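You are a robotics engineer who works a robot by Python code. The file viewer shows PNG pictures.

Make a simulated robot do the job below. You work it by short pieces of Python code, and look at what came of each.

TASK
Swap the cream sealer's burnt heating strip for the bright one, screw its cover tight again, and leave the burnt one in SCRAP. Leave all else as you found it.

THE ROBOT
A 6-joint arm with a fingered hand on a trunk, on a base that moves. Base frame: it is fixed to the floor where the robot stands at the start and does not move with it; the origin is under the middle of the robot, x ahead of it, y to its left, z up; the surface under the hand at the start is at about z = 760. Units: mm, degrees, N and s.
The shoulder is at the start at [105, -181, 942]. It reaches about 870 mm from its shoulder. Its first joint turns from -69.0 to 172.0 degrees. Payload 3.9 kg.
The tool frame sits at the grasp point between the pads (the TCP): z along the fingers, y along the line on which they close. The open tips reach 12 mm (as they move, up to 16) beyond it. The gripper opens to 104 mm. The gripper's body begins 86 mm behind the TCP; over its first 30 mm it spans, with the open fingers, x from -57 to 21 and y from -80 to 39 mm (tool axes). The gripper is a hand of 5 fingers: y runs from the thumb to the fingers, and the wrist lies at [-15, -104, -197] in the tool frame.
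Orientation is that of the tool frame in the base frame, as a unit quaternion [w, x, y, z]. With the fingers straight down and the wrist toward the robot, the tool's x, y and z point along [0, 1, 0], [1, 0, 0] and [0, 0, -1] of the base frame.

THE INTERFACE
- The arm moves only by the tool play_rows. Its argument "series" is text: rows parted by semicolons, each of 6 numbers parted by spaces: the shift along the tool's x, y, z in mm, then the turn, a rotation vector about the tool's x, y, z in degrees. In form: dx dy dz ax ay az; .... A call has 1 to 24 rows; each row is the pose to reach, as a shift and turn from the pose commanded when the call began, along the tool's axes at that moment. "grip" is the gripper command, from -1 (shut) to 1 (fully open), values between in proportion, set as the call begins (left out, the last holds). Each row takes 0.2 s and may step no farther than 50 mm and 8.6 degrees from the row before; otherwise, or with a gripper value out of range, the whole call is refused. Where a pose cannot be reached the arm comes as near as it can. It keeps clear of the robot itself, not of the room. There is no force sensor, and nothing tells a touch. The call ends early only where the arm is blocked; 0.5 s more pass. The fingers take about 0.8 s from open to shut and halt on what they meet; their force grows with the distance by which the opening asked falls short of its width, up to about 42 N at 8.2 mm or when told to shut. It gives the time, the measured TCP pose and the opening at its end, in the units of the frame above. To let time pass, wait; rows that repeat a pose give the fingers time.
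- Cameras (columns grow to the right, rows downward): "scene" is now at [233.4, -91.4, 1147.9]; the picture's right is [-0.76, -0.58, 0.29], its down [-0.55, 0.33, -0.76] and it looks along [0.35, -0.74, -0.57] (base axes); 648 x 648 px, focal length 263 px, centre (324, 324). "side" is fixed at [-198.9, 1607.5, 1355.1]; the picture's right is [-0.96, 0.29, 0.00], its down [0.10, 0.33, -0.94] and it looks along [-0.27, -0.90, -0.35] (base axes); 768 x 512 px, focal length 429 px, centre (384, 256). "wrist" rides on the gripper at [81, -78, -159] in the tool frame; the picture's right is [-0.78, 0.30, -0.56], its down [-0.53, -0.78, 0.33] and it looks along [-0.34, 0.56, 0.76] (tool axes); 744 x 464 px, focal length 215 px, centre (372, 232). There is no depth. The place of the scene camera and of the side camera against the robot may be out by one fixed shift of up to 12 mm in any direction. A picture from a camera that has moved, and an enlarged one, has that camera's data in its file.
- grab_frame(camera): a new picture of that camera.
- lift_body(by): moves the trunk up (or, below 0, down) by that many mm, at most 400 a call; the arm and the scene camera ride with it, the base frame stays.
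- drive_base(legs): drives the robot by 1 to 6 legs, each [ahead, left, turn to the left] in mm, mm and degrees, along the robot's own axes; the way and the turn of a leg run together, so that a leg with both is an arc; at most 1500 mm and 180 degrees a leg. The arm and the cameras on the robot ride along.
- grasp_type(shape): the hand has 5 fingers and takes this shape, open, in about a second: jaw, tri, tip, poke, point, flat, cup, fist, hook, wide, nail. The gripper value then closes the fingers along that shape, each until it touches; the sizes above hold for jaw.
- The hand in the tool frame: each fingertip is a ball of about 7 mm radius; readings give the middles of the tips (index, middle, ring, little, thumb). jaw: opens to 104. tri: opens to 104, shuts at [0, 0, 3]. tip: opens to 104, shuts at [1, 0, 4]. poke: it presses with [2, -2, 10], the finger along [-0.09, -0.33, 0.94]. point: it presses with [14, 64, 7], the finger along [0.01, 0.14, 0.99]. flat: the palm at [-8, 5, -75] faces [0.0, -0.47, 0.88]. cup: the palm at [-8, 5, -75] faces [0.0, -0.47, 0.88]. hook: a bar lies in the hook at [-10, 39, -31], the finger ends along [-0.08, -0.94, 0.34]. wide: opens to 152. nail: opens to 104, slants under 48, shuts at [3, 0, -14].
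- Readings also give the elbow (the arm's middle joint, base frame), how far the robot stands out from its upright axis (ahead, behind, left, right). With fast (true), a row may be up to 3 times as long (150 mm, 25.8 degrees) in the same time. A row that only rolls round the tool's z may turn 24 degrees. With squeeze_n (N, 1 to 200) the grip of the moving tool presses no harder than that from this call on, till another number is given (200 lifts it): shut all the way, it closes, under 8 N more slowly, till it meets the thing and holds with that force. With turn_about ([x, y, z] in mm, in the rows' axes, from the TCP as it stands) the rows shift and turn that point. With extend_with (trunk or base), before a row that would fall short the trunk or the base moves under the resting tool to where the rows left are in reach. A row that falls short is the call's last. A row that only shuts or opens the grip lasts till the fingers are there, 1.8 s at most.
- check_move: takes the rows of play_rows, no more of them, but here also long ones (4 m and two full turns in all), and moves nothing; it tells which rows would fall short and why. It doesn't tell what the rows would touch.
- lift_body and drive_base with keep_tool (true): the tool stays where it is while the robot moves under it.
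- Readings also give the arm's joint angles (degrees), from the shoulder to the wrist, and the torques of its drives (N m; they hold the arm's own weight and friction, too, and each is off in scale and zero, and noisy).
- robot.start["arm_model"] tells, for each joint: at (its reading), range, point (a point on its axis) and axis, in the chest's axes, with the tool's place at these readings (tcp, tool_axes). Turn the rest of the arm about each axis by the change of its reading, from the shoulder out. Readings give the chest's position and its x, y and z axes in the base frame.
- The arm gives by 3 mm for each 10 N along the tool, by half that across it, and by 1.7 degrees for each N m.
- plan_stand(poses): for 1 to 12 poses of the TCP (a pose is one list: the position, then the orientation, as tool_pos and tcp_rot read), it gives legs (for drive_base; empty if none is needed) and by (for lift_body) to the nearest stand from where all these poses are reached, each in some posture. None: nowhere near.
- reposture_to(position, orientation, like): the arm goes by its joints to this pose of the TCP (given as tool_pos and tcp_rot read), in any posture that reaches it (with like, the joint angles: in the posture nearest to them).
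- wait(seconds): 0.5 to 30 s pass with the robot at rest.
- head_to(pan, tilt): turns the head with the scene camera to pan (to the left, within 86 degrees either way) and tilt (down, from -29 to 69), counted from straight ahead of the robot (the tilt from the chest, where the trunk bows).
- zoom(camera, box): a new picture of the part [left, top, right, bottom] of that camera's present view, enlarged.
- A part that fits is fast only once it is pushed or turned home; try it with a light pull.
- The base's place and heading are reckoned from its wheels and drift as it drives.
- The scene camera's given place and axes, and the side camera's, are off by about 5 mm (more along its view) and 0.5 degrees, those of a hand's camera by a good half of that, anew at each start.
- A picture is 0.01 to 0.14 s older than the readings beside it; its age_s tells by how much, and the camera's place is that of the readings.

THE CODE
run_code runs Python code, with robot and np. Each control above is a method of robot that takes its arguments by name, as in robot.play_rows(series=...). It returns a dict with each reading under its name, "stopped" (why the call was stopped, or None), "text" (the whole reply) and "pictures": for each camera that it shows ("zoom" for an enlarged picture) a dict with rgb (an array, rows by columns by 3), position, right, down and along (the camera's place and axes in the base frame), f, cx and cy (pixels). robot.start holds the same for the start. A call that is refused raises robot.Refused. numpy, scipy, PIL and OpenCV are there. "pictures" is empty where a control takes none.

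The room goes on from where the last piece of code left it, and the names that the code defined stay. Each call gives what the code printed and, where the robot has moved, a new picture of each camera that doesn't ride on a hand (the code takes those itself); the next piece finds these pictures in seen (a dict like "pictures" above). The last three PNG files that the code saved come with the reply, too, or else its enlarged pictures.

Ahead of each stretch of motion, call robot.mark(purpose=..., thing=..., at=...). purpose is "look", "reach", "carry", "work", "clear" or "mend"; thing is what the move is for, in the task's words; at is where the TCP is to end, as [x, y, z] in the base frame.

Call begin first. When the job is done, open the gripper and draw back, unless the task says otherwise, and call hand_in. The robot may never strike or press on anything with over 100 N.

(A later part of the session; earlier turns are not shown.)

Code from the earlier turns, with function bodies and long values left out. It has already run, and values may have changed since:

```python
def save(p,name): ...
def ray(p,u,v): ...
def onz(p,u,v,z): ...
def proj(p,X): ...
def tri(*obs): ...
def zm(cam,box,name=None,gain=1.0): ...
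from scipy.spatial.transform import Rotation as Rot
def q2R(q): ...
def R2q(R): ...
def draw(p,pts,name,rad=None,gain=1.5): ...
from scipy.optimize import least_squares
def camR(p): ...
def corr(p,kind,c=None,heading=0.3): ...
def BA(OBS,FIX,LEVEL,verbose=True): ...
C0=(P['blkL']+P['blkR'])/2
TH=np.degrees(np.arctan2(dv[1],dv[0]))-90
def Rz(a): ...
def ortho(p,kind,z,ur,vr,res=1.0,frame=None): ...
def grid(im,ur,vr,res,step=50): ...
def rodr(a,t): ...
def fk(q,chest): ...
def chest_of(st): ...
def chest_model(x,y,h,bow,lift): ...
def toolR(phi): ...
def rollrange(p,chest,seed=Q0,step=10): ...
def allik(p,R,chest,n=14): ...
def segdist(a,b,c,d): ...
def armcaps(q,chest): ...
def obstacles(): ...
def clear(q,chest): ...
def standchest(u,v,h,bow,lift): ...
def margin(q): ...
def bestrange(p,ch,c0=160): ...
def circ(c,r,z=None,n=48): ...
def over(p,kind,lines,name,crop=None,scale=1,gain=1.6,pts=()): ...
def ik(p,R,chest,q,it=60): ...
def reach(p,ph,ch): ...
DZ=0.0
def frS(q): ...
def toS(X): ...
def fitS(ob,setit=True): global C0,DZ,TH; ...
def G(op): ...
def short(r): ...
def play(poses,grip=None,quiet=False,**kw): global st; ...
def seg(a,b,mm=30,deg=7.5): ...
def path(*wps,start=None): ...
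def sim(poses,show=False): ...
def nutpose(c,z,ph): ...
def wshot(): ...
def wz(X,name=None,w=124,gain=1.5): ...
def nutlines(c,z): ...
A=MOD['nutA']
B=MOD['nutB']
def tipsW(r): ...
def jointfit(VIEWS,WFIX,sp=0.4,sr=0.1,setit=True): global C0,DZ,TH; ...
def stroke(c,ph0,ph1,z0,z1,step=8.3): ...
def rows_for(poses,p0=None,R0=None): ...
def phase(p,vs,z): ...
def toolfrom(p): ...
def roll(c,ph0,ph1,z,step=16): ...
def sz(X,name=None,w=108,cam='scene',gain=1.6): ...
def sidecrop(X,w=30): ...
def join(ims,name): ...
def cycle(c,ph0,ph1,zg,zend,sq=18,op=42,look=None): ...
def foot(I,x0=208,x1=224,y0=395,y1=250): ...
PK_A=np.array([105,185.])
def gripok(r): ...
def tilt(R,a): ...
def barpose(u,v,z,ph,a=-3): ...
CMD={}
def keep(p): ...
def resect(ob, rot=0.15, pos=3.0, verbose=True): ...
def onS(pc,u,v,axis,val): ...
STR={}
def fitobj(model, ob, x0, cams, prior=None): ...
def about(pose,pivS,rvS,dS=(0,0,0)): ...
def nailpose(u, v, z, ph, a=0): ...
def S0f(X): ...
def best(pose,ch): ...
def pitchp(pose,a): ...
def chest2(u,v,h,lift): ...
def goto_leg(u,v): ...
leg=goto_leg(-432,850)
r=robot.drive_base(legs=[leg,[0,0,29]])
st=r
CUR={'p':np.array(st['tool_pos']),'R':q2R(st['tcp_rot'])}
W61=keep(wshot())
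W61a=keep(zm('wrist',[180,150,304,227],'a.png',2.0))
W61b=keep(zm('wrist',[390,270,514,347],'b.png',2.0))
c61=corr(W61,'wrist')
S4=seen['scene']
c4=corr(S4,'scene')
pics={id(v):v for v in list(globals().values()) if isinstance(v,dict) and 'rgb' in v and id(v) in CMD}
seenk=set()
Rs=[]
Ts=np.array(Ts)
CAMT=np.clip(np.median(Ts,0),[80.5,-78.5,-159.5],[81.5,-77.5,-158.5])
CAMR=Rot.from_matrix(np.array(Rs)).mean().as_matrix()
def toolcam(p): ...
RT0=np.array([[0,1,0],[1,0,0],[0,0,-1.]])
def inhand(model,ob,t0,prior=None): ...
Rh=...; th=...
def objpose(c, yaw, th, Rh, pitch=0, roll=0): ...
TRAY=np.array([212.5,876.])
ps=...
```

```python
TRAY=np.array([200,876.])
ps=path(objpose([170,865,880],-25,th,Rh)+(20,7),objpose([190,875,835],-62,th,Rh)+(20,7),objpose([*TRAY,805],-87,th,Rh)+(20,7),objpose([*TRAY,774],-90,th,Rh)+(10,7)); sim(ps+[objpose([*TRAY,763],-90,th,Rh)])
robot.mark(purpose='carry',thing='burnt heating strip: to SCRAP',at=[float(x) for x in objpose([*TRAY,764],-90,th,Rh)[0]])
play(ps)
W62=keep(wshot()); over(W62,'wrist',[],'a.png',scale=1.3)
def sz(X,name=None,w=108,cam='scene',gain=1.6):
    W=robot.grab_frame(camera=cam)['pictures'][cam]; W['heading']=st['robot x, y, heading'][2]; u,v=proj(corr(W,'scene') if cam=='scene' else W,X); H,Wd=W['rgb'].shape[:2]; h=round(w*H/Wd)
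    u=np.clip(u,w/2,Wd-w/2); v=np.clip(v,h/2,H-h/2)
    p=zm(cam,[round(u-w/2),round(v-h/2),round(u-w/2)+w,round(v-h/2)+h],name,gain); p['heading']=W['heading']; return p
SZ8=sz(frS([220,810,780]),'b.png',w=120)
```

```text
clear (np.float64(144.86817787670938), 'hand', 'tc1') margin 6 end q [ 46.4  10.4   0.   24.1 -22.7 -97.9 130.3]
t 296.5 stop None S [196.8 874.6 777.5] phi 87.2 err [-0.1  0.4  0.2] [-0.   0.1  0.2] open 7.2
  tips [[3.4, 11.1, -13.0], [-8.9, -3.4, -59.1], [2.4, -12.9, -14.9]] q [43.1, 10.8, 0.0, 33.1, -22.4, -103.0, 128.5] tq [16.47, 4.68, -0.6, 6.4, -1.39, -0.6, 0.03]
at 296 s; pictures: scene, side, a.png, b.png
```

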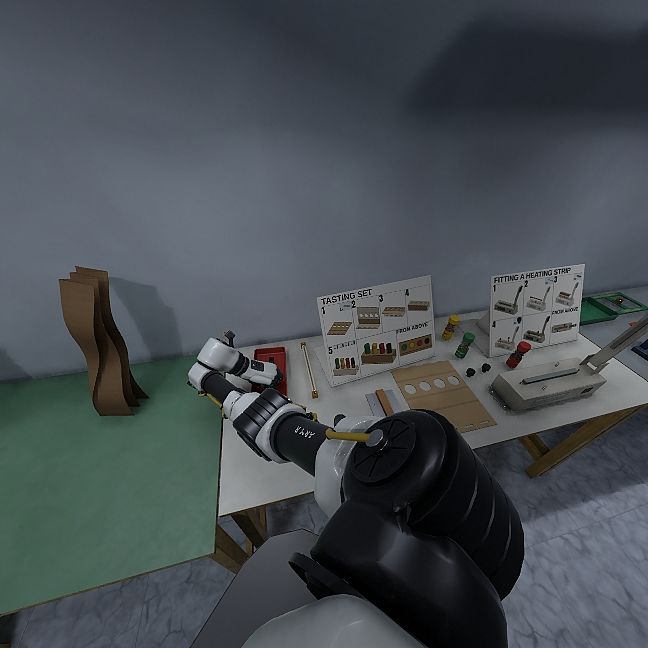

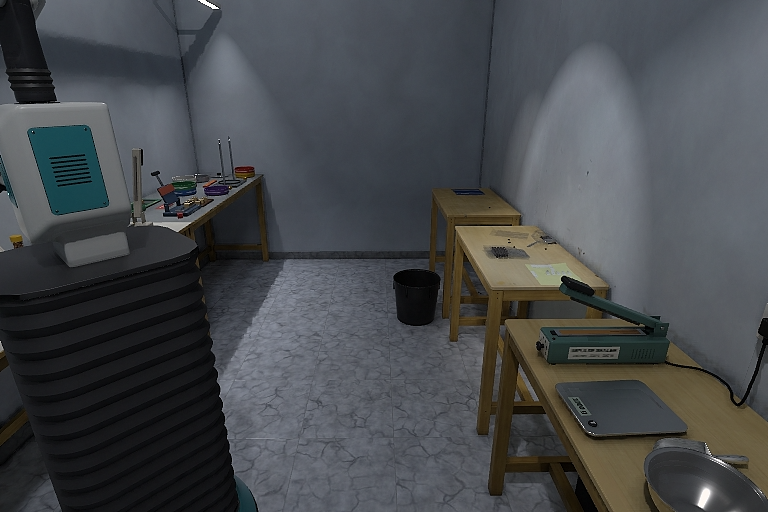

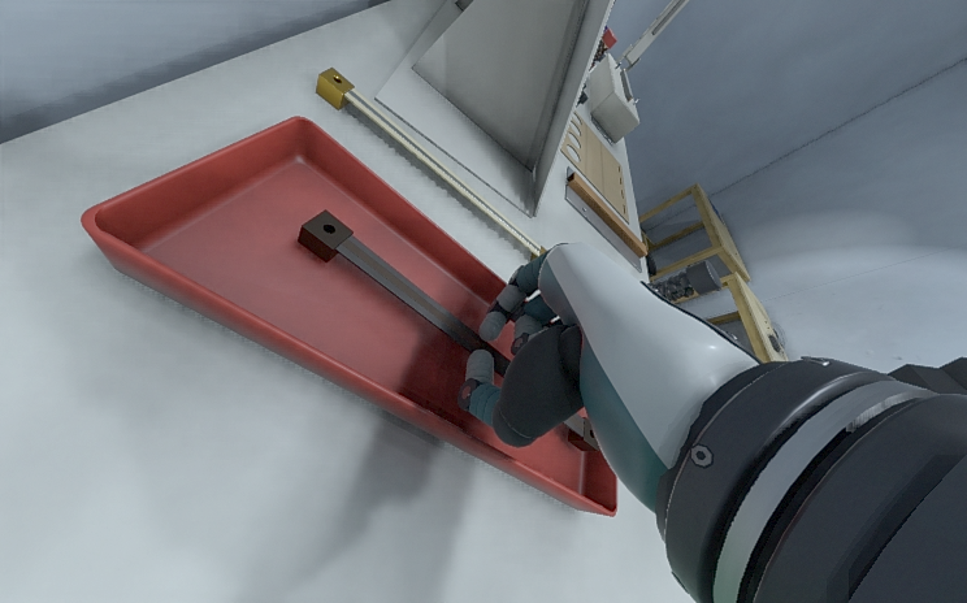

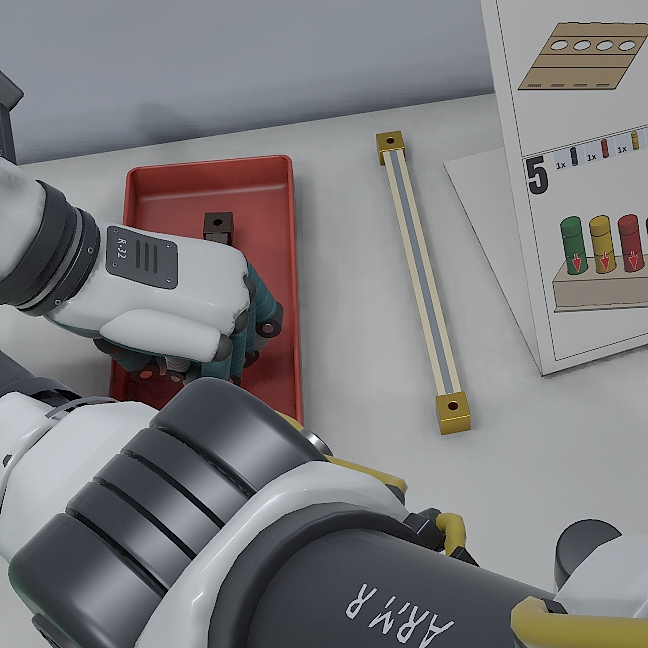

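```python
play(path(objpose([*TRAY,764],-90,th,Rh)+(3.4,)))
p0=(CUR['p'].copy(),CUR['R'].copy())
robot.mark(purpose='clear',thing='burnt heating strip',at=[float(x) for x in p0[0]+[0,0,45]])
play([p0],grip=G(17))
W63=keep(wshot()); over(W63,'wrist',[],'a.png',crop=(100,80,520,420),scale=2)
ps=path((p0[0]+[0,0,15],p0[1],8),about(p0,[*TRAY,780],[0,0,10],[0,-8,48])+(17,)); sim(ps)
play(ps)
W64=keep(wshot()); over(W64,'wrist',[],'b.png',scale=1.3)
SZ9=sz(frS([220,810,780]),'c.png',w=108)
```

```text
t 297.3 stop None S [197.3 874.7 770.2] phi 87.2 err [0.4 0.3 2.9] [-0.   0.2  0.2] open 7.5
  tips [[3.4, 11.1, -13.0], [-8.9, -3.4, -59.1], [2.4, -12.9, -14.9]] q [44.5, 10.6, 0.0, 29.0, -22.6, -100.5, 129.7] tq [15.77, 2.49, -0.65, 5.06, -0.62, -0.04, 0.05]
t 298.7 stop None S [198.4 873.8 768.2] phi 87.1 err [ 1.2 -0.8  0.9] [-0.   0.1  0.3] open 17.1
  tips [[2.9, 15.6, -13.7], [-9.3, -4.0, -48.9], [3.3, -16.4, -15.6]] q [44.4, 10.5, 0.0, 28.8, -22.5, -100.3, 129.7] tq [17.07, 3.84, -0.56, 5.74, -1.3, -0.56, 0.09]
clear (np.float64(158.38507636987197), 'hand', 'tc1') margin 7 end q [  35.6   11.8    0.    51.6  -25.6 -108.   114.9]
t 300.2 stop None S [198.1 864.9 814.8] phi 97.3 err [ 0.5 -1.  -0.5] [ 0.3 -0.1 -0. ] open 17.2
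  tips [[2.9, 15.6, -13.7], [-8.5, -4.2, -47.1], [3.3, -16.4, -15.6]] q [35.0, 11.9, 0.0, 53.3, -25.5, -109.0, 114.8] tq [16.02, 3.98, -0.39, 6.38, -1.45, -0.28, 0.11]
at 300 s; pictures: scene, side, a.png, b.png, c.png
```

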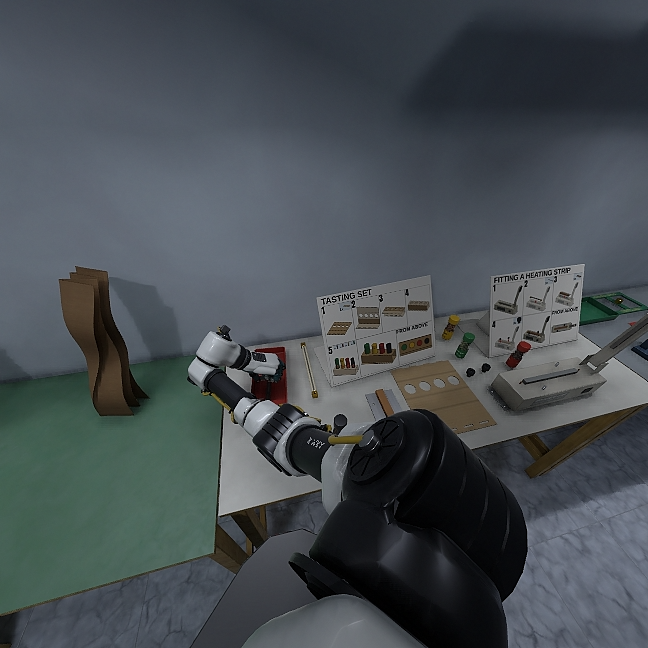

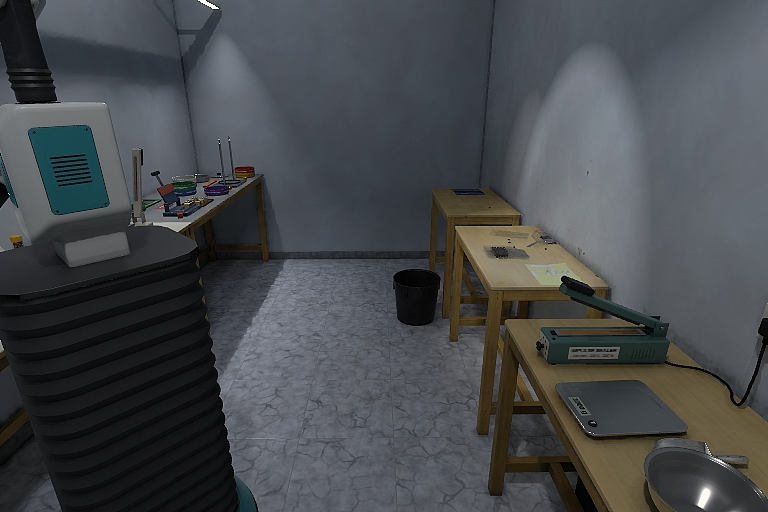

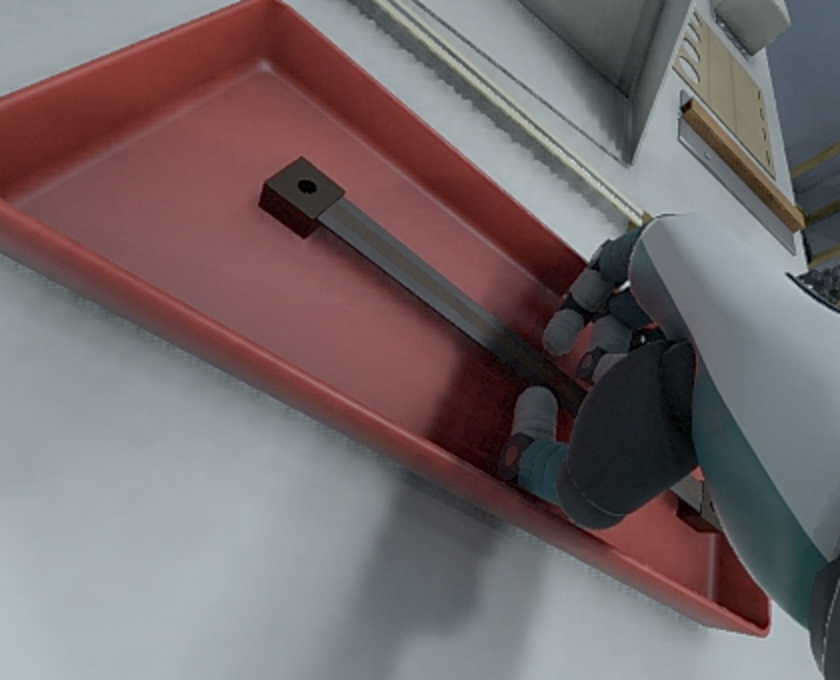

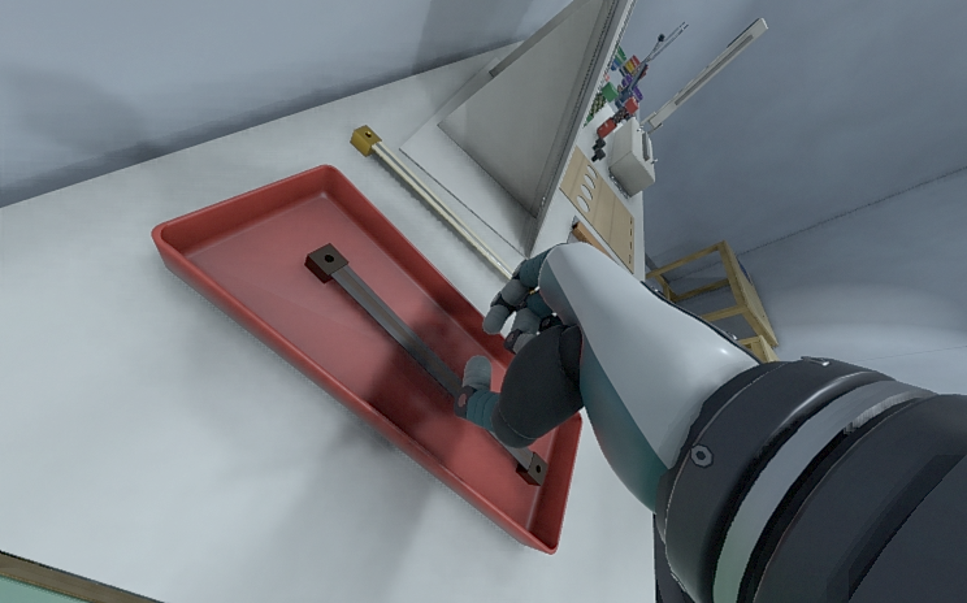

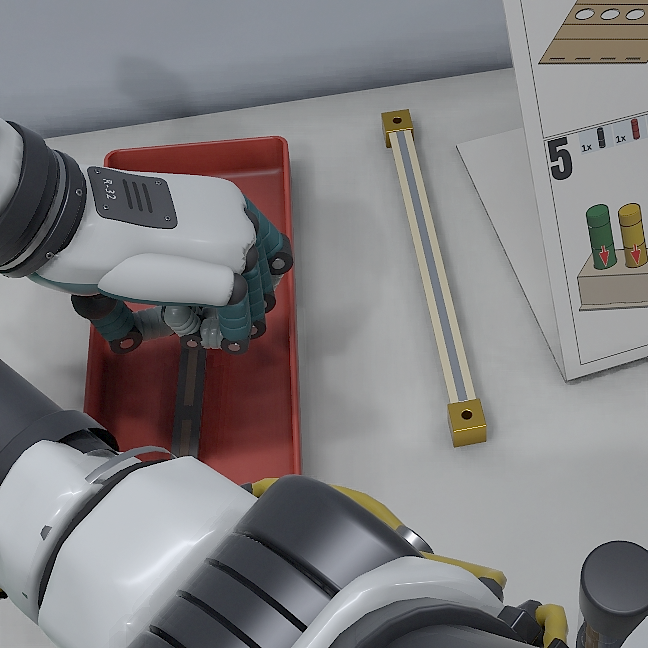

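```python
W64a=keep(zm('wrist',[235,70,359,147],'a.png',1.5)); W64b=keep(zm('wrist',[330,130,454,230],'b.png',1.5))
c9=corr(SZ9,'scene'); c64=corr(W64,'wrist')
hn=toS(onz(c9,467,415,775+DZ)); hf=toS(onz(c9,397,120,775+DZ)); print(hn,hf,np.linalg.norm(hn-hf))
X,e=tri((c9,397,120),(c64,366/1.3,134/1.3)); print('far hole',toS(X),e)
X,e=tri((c9,567,380),(c64,529/1.3,256/1.3)); print('card foot',toS(X),e)
X,e=tri((c9,456,145),(c64,399/1.3,149/1.3)); print('card plate',toS(X),e)
c4=corr(S4,'scene'); X,e=tri((c4,316.5,297),(corr(W61,'wrist'),746/1.3,312/1.3)); print('card top',toS(X),e)
print('near hole W61',toS(tri((c9,467,415),(corr(W61,'wrist'),460/1.3,464/1.3))[0]))
```

```text
[147.5 742.8 775. ] [372.9 741.5 775. ] 225.3777414011411
far hole [367.4 742.2 781. ] [0.4, 0.4]
card foot [164.6 681.7 768.5] [3.0, 3.0]
card plate [348.9 708.1 768.8] [0.1, 0.1]
card top [ 308.4  699.  1030.8] [1.6, 1.6]
near hole W61 [141.2 743.9 784.8]
at 300 s; pictures: a.png, b.png
```

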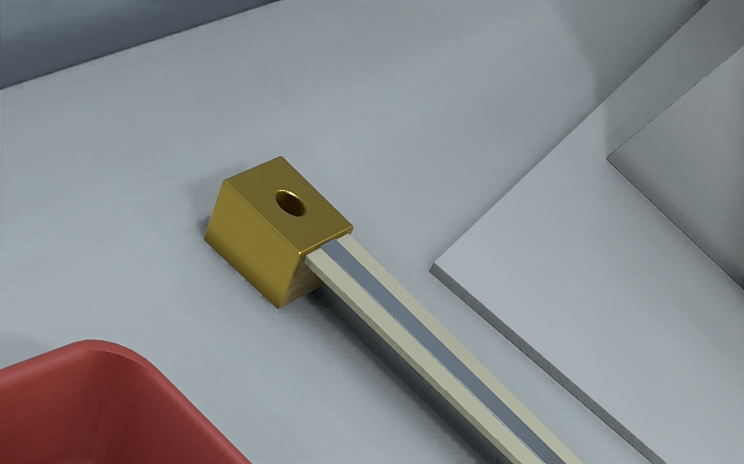

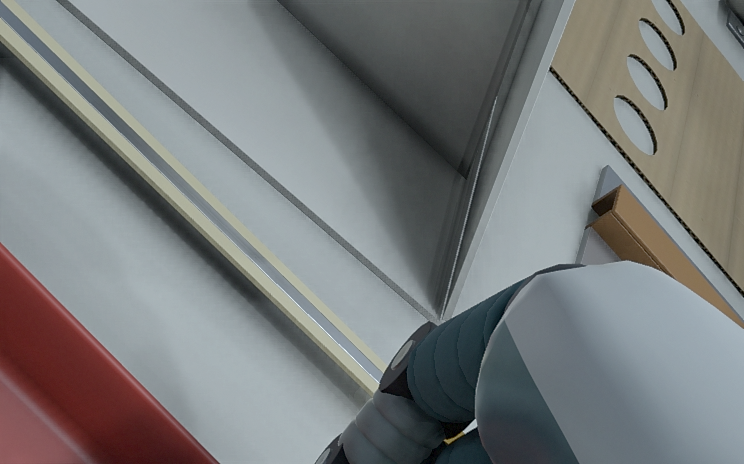

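```python
robot.mark(purpose='reach',thing='bright heating strip',at=[float(x) for x in nailpose(256,741,770,89.7)[0]])
ps=path(nailpose(235,790,818,96)+(30,6),nailpose(256,742,802,89.7)+(25,6)); sim(ps+[nailpose(256,741,768,89.7)])
play(ps,grip=G(17))
W65=keep(wshot()); c=corr(W65,'wrist')
def wzk(X,name=None,w=124,gain=1.5): return keep(wz(X,name,w,gain))
W65a=wzk(frS([368,741,775]),'a.png'); W65b=wzk(frS([144,741,775]),'b.png'); over(W65,'wrist',[],'c.png',scale=1.3)
```

```text
clear (np.float64(23.927968522370136), 'hand', 'tc1') margin 8 end q [ 37.8  24.7   0.   32.1 -12.8 -89.4 118.9]
t 302.1 stop None S [255.8 739.9 797.8] phi 89.7 err [ 1.7 -1.7  1.8] [-0.1  0.1  0. ] open 17.3
  tips [[2.9, 15.6, -13.7], [-8.5, -4.2, -47.1], [3.3, -16.4, -15.6]] q [33.0, 26.6, 0.0, 47.1, -10.5, -99.7, 116.9] tq [13.38, 8.22, -0.7, 6.0, -1.48, -0.35, 0.05]
at 302 s; pictures: scene, side, a.png, b.png, c.png
```

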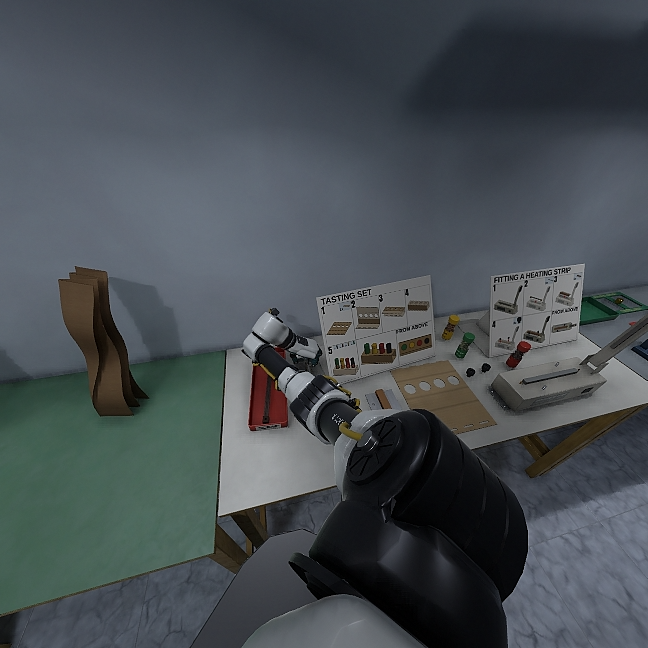

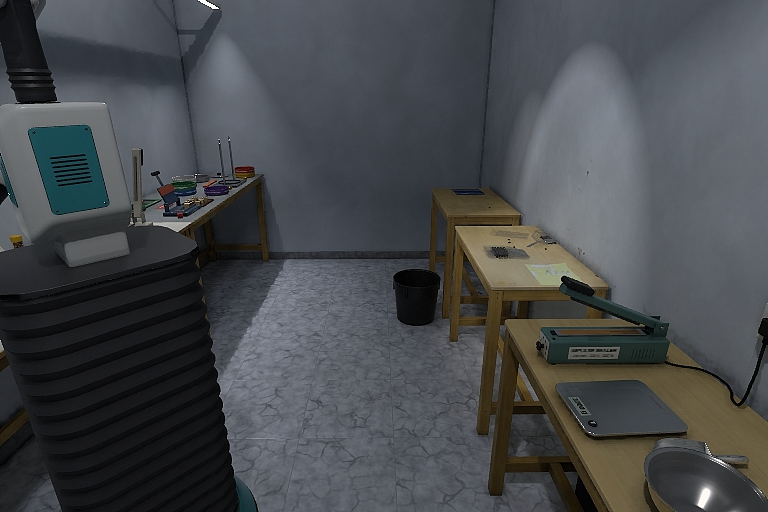

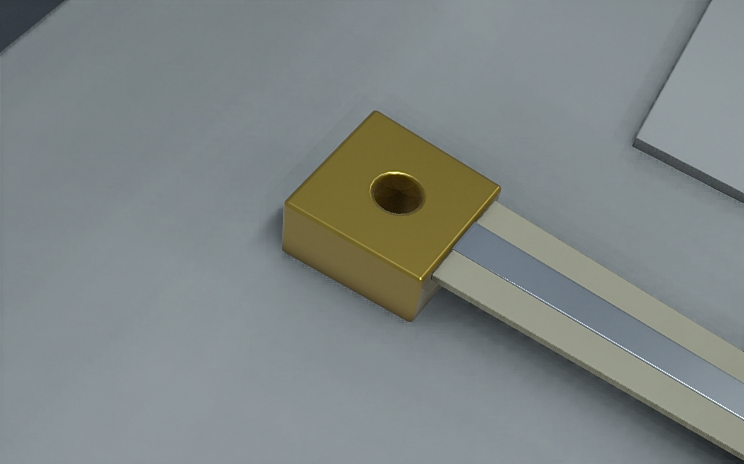

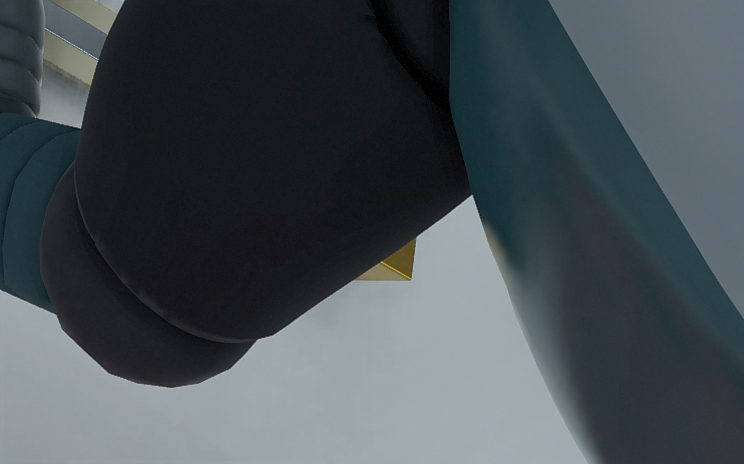

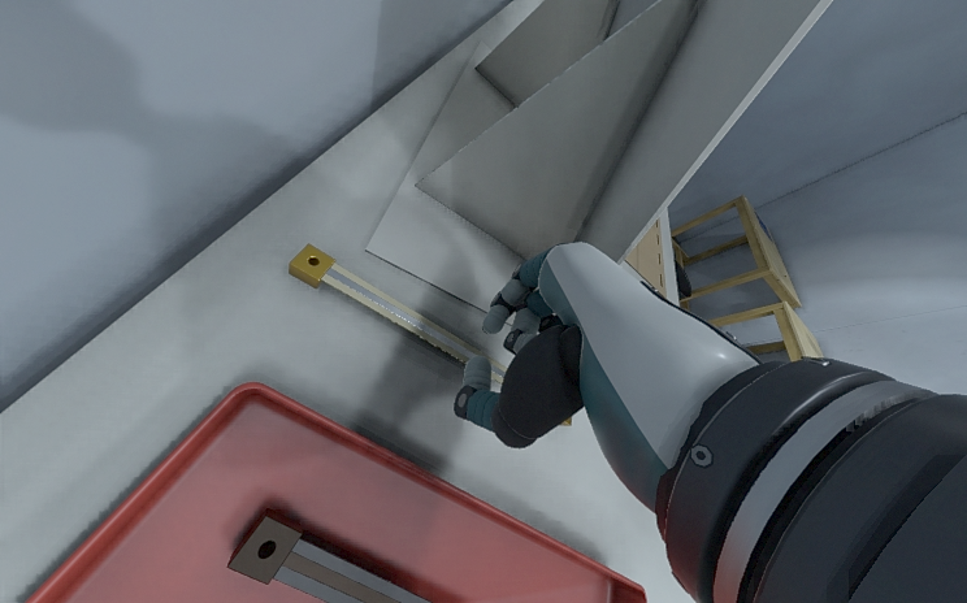

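```python
th,Rh=inhand(STR,[('hL',W65a,397,192),('LFO',W65a,375,110),('LFI',W65a,501,187),('LNI',W65a,421,281),('LNO',W65a,285,204),('LNOb',W65a,282,250),('LNIb',W65a,411,321),('RNO',W65b,412,280)],[2,0,34],prior=np.array([50,50,50,0.15,0.15,10]))
for nm,(p_,R_) in dict(cmd=(CUR['p'],CUR['R']),read=(np.array(st['tool_pos']),q2R(st['tcp_rot'])),pic=toolfrom(W65)).items():
    Rs_=Rz(-TH)@R_@Rh; print(nm,toS(p_+R_@th),np.degrees(np.arctan2(Rs_[1,0],Rs_[0,0])).round(2))
# the same block in the earlier picture from over the tray
c=corr(W64a,'wrist'); print(toS(tri((c,290,203),(corr(W65a,'wrist'),397,192))[0]))
```

```text
in hand [2.87, 4.89, 32.81, 0.03, -0.31, 0.1] res px [-0.3, 1.9, 0.1, -0.9, 1.9, 0.3, 0.8, 1.7, -1.8, -0.9, -0.7, -2.1, 0.8, 0.3, -0.5, -0.2]
cmd [256.5 736.1 763.2] -90.4
read [258.7 734.9 765. ] -90.42
pic [256.2 736.5 764.5] -90.47
[368.7 734.8 776.5]
at 302 s; pictures: none, as the robot has not moved
```

```python
p0,R0=CUR['p'].copy(),CUR['R'].copy()
pA=p0+R0@[0,5.2,18]; pB=p0+R0@[0,5.2,30.3]
ps=path((pA,R0,9),(pB,R0,4.2)); sim(ps)
play(ps)
W66=keep(wshot()); W66a=keep(zm('wrist',[175,150,299,227],'a.png',1.5)); W66b=keep(zm('wrist',[380,280,504,357],'b.png',1.5)); W66c=keep(zm('wrist',[325,235,418,293],'c.png',1.5))
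```

```text
clear (np.float64(21.266460556723985), 'hand', 'tc1') margin 18 end q [ 36.2  25.4   0.   35.4 -12.  -91.1 118.4]
t 303.6 stop None S [255.6 735.6 766.6] phi 89.7 err [ 1.8 -0.8  0.9] [0. 0. 0.] open 17.3
  tips [[2.9, 15.6, -13.7], [-8.5, -4.2, -47.1], [3.3, -16.4, -15.6]] q [35.1, 25.5, 0.0, 37.9, -11.7, -92.6, 118.5] tq [13.82, 8.34, -0.63, 6.3, -1.4, -0.3, 0.07]
at 304 s; pictures: scene, side, a.png, b.png, c.png
```

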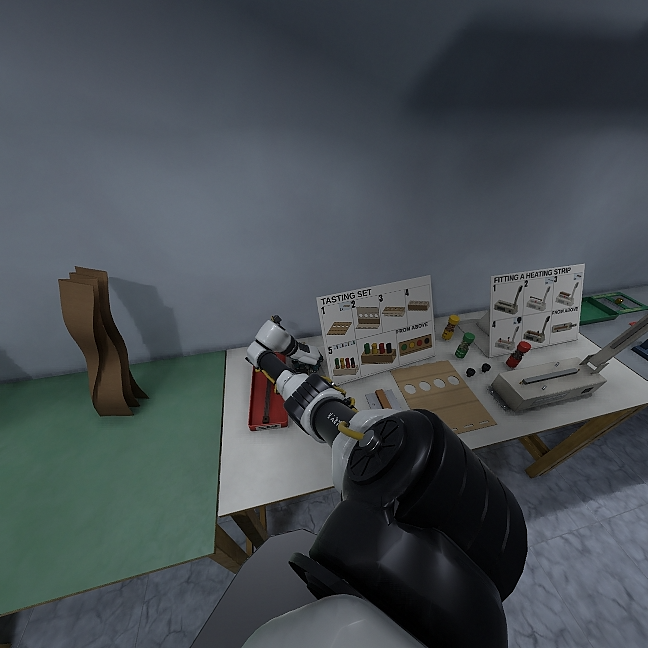

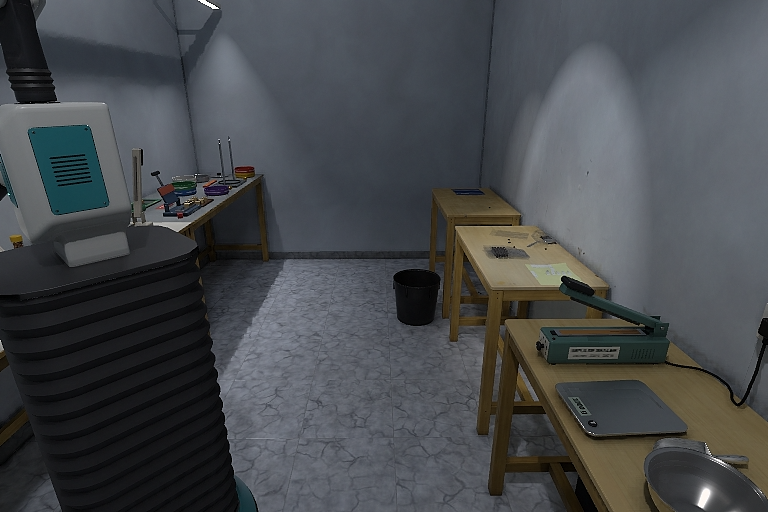

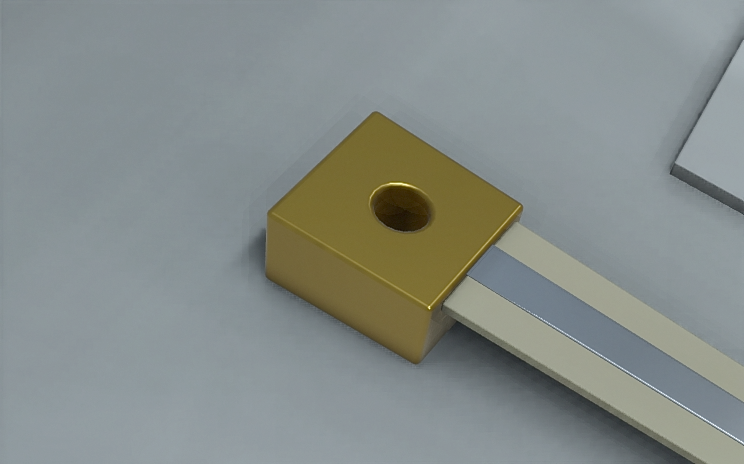

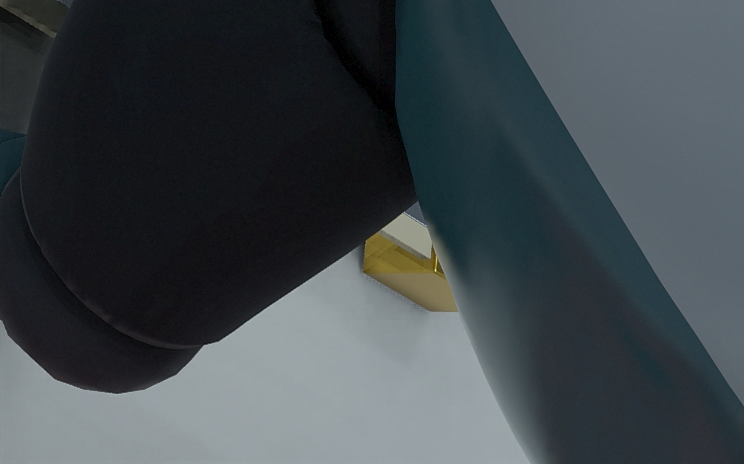

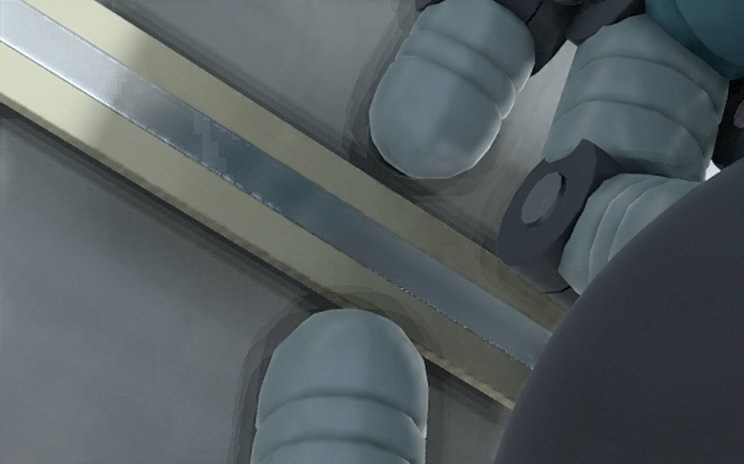

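```python
th,Rh=inhand(STR,[('hL',W66a,402,207),('LFO',W66a,375,110),('LFI',W66a,524,208),('LNI',W66a,430,309),('LNO',W66a,268,213),('LNOb',W66a,265,277),('LNIb',W66a,417,365),('RNIb',W66b,363,273),('RNOb',W66b,429,311),('RNI',W66b,437,271)],[2,0,3],prior=np.array([50,50,50,0.15,0.15,10]))
```

```text
in hand [2.82, 0.82, 1.97, 0.1, -0.09, 0.18] res px [-0.9, 1.9, 0.8, 0.1, 1.3, -1.4, 0.6, 3.6, -2.0, 0.7, -0.6, -3.3, 0.8, -1.4, 0.1, -1.3, 2.4, 0.6, -7.0, 0.4]
at 304 s; pictures: none, as the robot has not moved
```

```python
p0,R0=CUR['p']+CUR['R']@[0,0.8,-0.3],CUR['R'].copy()
play([(p0,R0)]*4,grip=-1,squeeze_n=7)
W67c=keep(zm('wrist',[325,235,418,293],'b.png',1.5))
robot.mark(purpose='carry',thing='bright heating strip: to the sealer',at=[float(x) for x in frS([0,0,836])])
play(path((p0+[0,0,6],R0,2),(p0+[0,0,16],R0,5)),squeeze_n=12,grip=-1)
W68=keep(wshot()); W68a=keep(zm('wrist',[175,150,299,227])); W68b=keep(zm('wrist',[380,280,504,357])); W68c=keep(zm('wrist',[325,235,418,293],'c.png',1.5))
join([over(W68a,'wrist',[],None),over(W68b,'wrist',[],None)],'a.png')
```

```text
t 305.3 stop None S [254.8 735.  767. ] phi 89.7 err [ 1.1 -0.3  1. ] [-0.1  0.1  0. ] open 7.7
  tips [[3.9, 9.7, -13.3], [-8.7, -3.5, -56.8], [3.0, -13.9, -15.6]] q [34.8, 25.6, 0.0, 38.5, -11.6, -92.8, 118.4] tq [13.68, 9.2, -0.45, 5.54, -1.27, -0.24, 0.06]
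t 306.9 stop None S [254.8 734.8 782. ] phi 89.7 err [ 1.  -0.5  0. ] [-0.1  0.1  0. ] open 6.7
  tips [[3.5, 10.4, -12.0], [-8.8, -3.1, -58.9], [1.8, -14.4, -15.0]] q [33.2, 26.5, 0.0, 43.9, -10.6, -96.8, 117.5] tq [14.33, 8.51, -0.62, 6.12, -1.5, -0.3, 0.06]
at 307 s; pictures: scene, side, b.png, c.png, a.png
```

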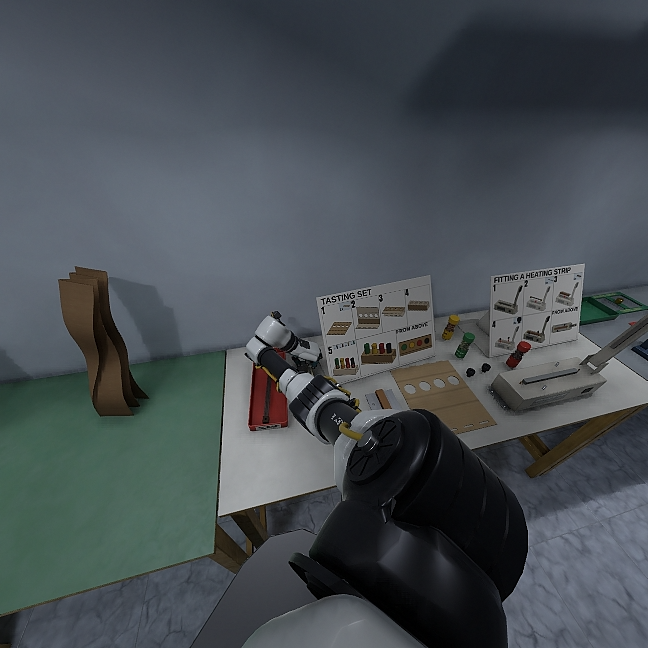

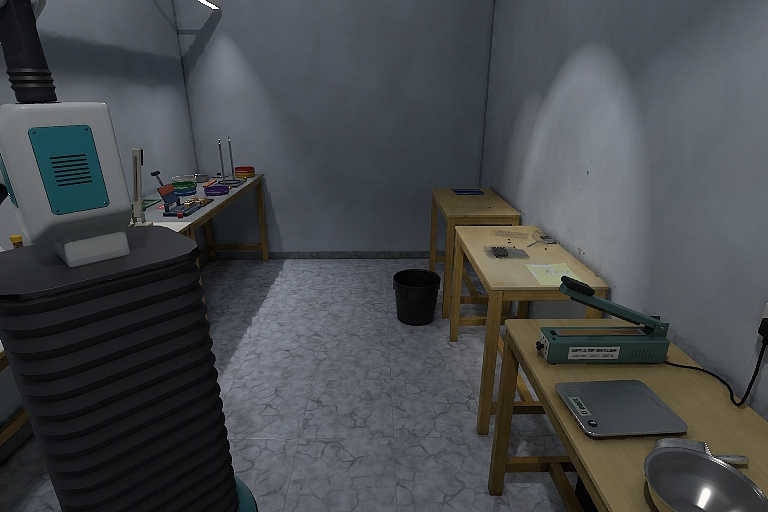

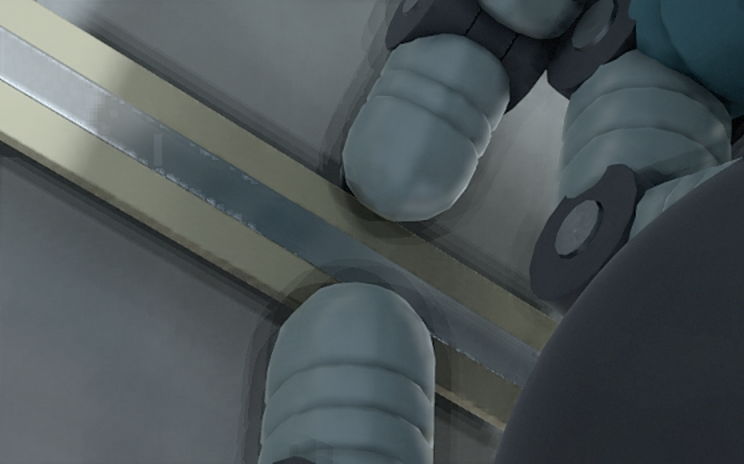

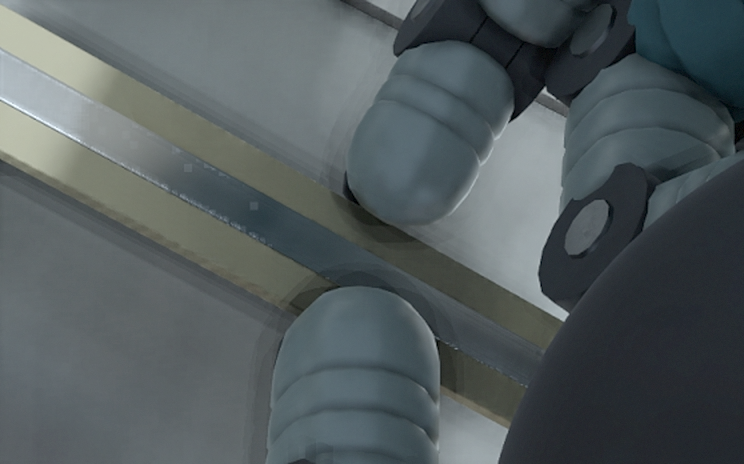

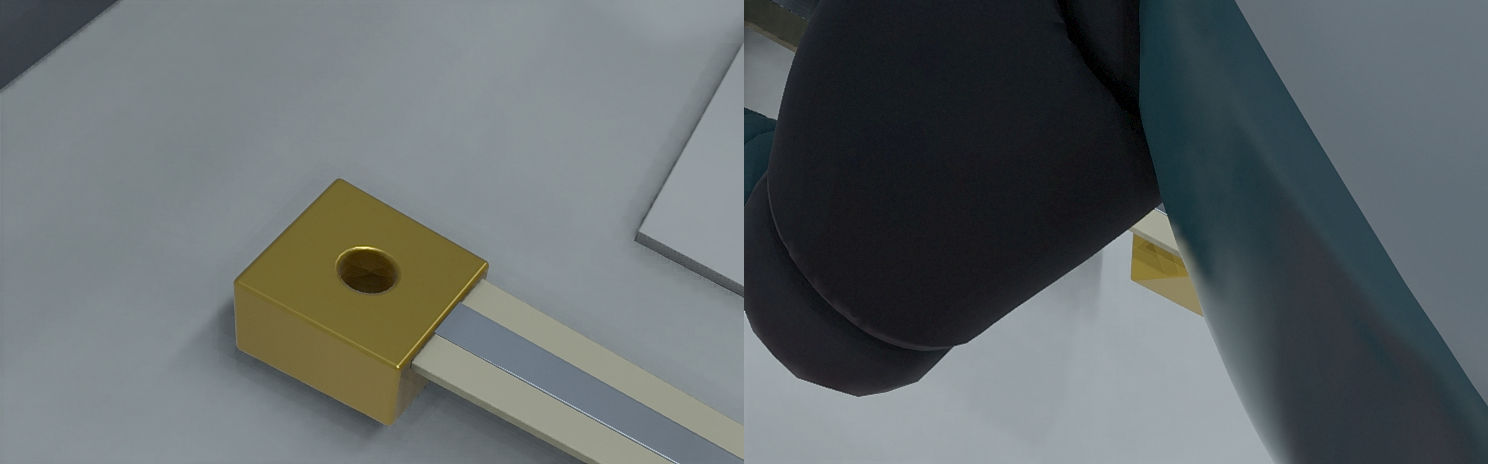

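```python
th,Rh=inhand(STR,[('hL',W68a,368,270),('LFO',W68a,339,178),('LFI',W68a,489,264),('LNI',W68a,398,369),('LNO',W68a,234,281),('LNOb',W68a,235,346),('LNIb',W68a,389,426),('RNIb',W68b,1131-744,279)],[2,0,3],prior=np.array([50,50,50,10,10,10]))
print([toS(CUR['p']+CUR['R']@(th+Rh@[0,s*112,0])) for s in (1,-1)])
SZ10=sz(frS([256,740,780]),'a.png',w=80)
```

```text
in hand [2.23, -2.61, 3.42, 4.33, -3.19, -1.04] res px [-1.2, 1.2, 0.3, 1.1, 0.7, 0.5, 1.0, -0.2, -0.7, -0.1, -0.5, -1.2, 0.3, -1.3, 0.1, -0.0]
[array([367.7, 739.3, 772.4]), array([144.1, 735.9, 784.7])]
at 307 s; pictures: a.png
```

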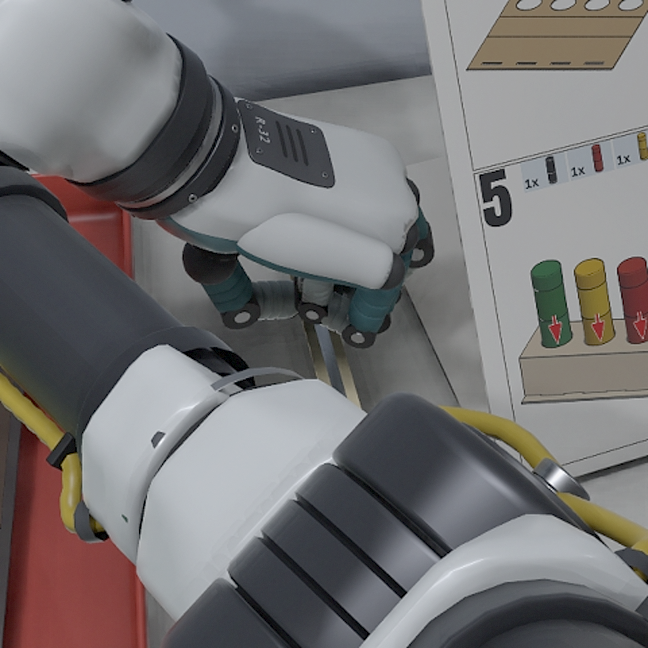

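```python
for u,v,h in ((-513,386,16),(-490,390,16),(-480,400,16),(-480,385,18),(-490,410,16)):
    c2=chest2(u,v,h,380); print(u,v,h,bestrange(frS(A),c2),bestrange(frS(B),c2),[reach(frS([10,520,z]),270,c2) for z in (777,830)],reach(frS([*PK_A,786]),150,c2))
ps=path(nailpose(254,740,812,91)+(10,5),nailpose(225,770,828,102)+(15,5),nailpose(165,812,838,135)+(15,6),nailpose(122,826,842,192)+(15,6.5)); sim(ps); print(len(ps))
O=obstacles(); O['dark']=(frS([-10,707,760]),frS([-10,707,871]),18)
print(min((segdist(p+R@(th+Rh@[0,121,7]),p+R@(th+Rh@[0,-121,7]),a,b)-12-r_,k) for p,R in ps for k,(a,b,r_) in O.items()))
c=robot.check_move(series=rows_for(ps[:24])); print(c['text'])
```

```text
-513 386 16 [70, 300] [60, 210] [None, 11] 30
-490 390 16 [70, 300] [50, 210] [12, 10] 30
-480 400 16 [70, 300] [40, 210] [12, 10] 31
-480 385 18 [80, 310] [40, 210] [12, 11] 31
-490 410 16 [70, 300] [50, 210] [13, 12] 32
clear (np.float64(19.80486260067495), 'hand', 'tc1') margin 9 end q [-17.2  38.9   0.  116.5   7.4 -69.2  54. ]
21
(np.float64(46.32166071675977), 'tc1')
every row is in reach
fingertips at the last pose, as now bent (base frame): [[706.0, 427.0, 848.0], [692.0, 416.0, 894.0], [690.0, 400.0, 902.0], [687.0, 389.0, 907.0], [682.0, 428.0, 851.0]]
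at 307 s; pictures: scene, side
```

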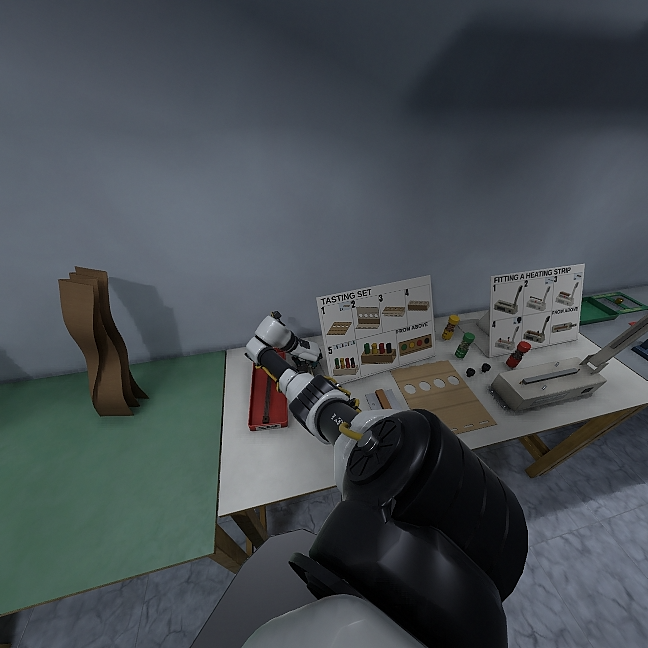

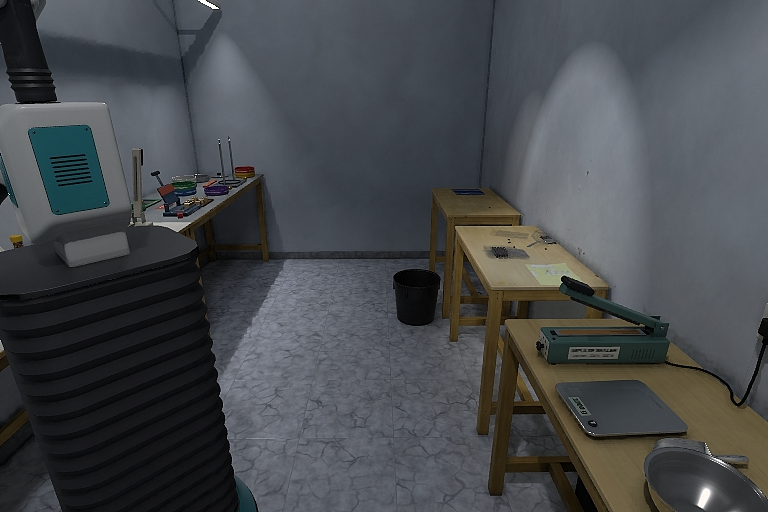

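```python
play(ps)
W69=keep(wshot())
r=robot.lift_body(by=88); st=r; print(r['text'])
CUR={'p':np.array(st['tool_pos']),'R':q2R(st['tcp_rot'])}; print(toS(CUR['p']))
W70=keep(wshot()); over(W70,'wrist',[],'a.png',scale=1.3); W70c=keep(zm('wrist',[325,235,418,293],'c.png',1.5))
```

```text
t 311.6 stop None S [122.6 822.1 836.6] phi 192.0 err [-1.3 -1.5  0.6] [ 0. -0. -0.] open 6.5
  tips [[3.5, 10.4, -12.0], [-8.8, -3.1, -58.9], [3.8, -13.8, -14.1]] q [-17.4, 39.0, 0.0, 117.4, 7.1, -70.1, 54.2] tq [4.33, 9.31, -0.77, 6.54, -1.26, 0.53, 0.1]
clock: 313.3
tool_pos: [694.8, 424.3, 923.8]
tcp_rot: [0.0, 0.732, 0.681, 0.0]
opening: 6.4
shape: nail
fingertips: [[3.5, 10.4, -12.0], [-8.8, -3.1, -58.9], [-24.9, -4.0, -66.4], [-36.5, -6.3, -71.1], [3.8, -13.8, -14.1]]
joint angles: [-17.0, 37.7, 0.0, 116.4, 7.0, -70.5, 52.9]
joint torques: [4.53, 9.46, -0.44, 6.53, -1.27, 0.4, 0.13]
elbow: [320.6, 255.5, 1095.9]
trunk travel left (down, up): [-457.0, 0.0]
robot x, y, heading: [171.1, 613.5, 29.2]
stands out: [418.0, 308.0, 284.0, 483.0]
chest position: [145.7, 592.0, 1352.3]
chest axes: [[0.8743, 0.4855, 0.0003], [-0.4855, 0.8742, 0.0033], [0.0014, -0.003, 1.0]]
head pan, tilt: [-58.0, 39.9]
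[123.4 823.5 924.4]
at 313 s; pictures: scene, side, a.png, c.png
```

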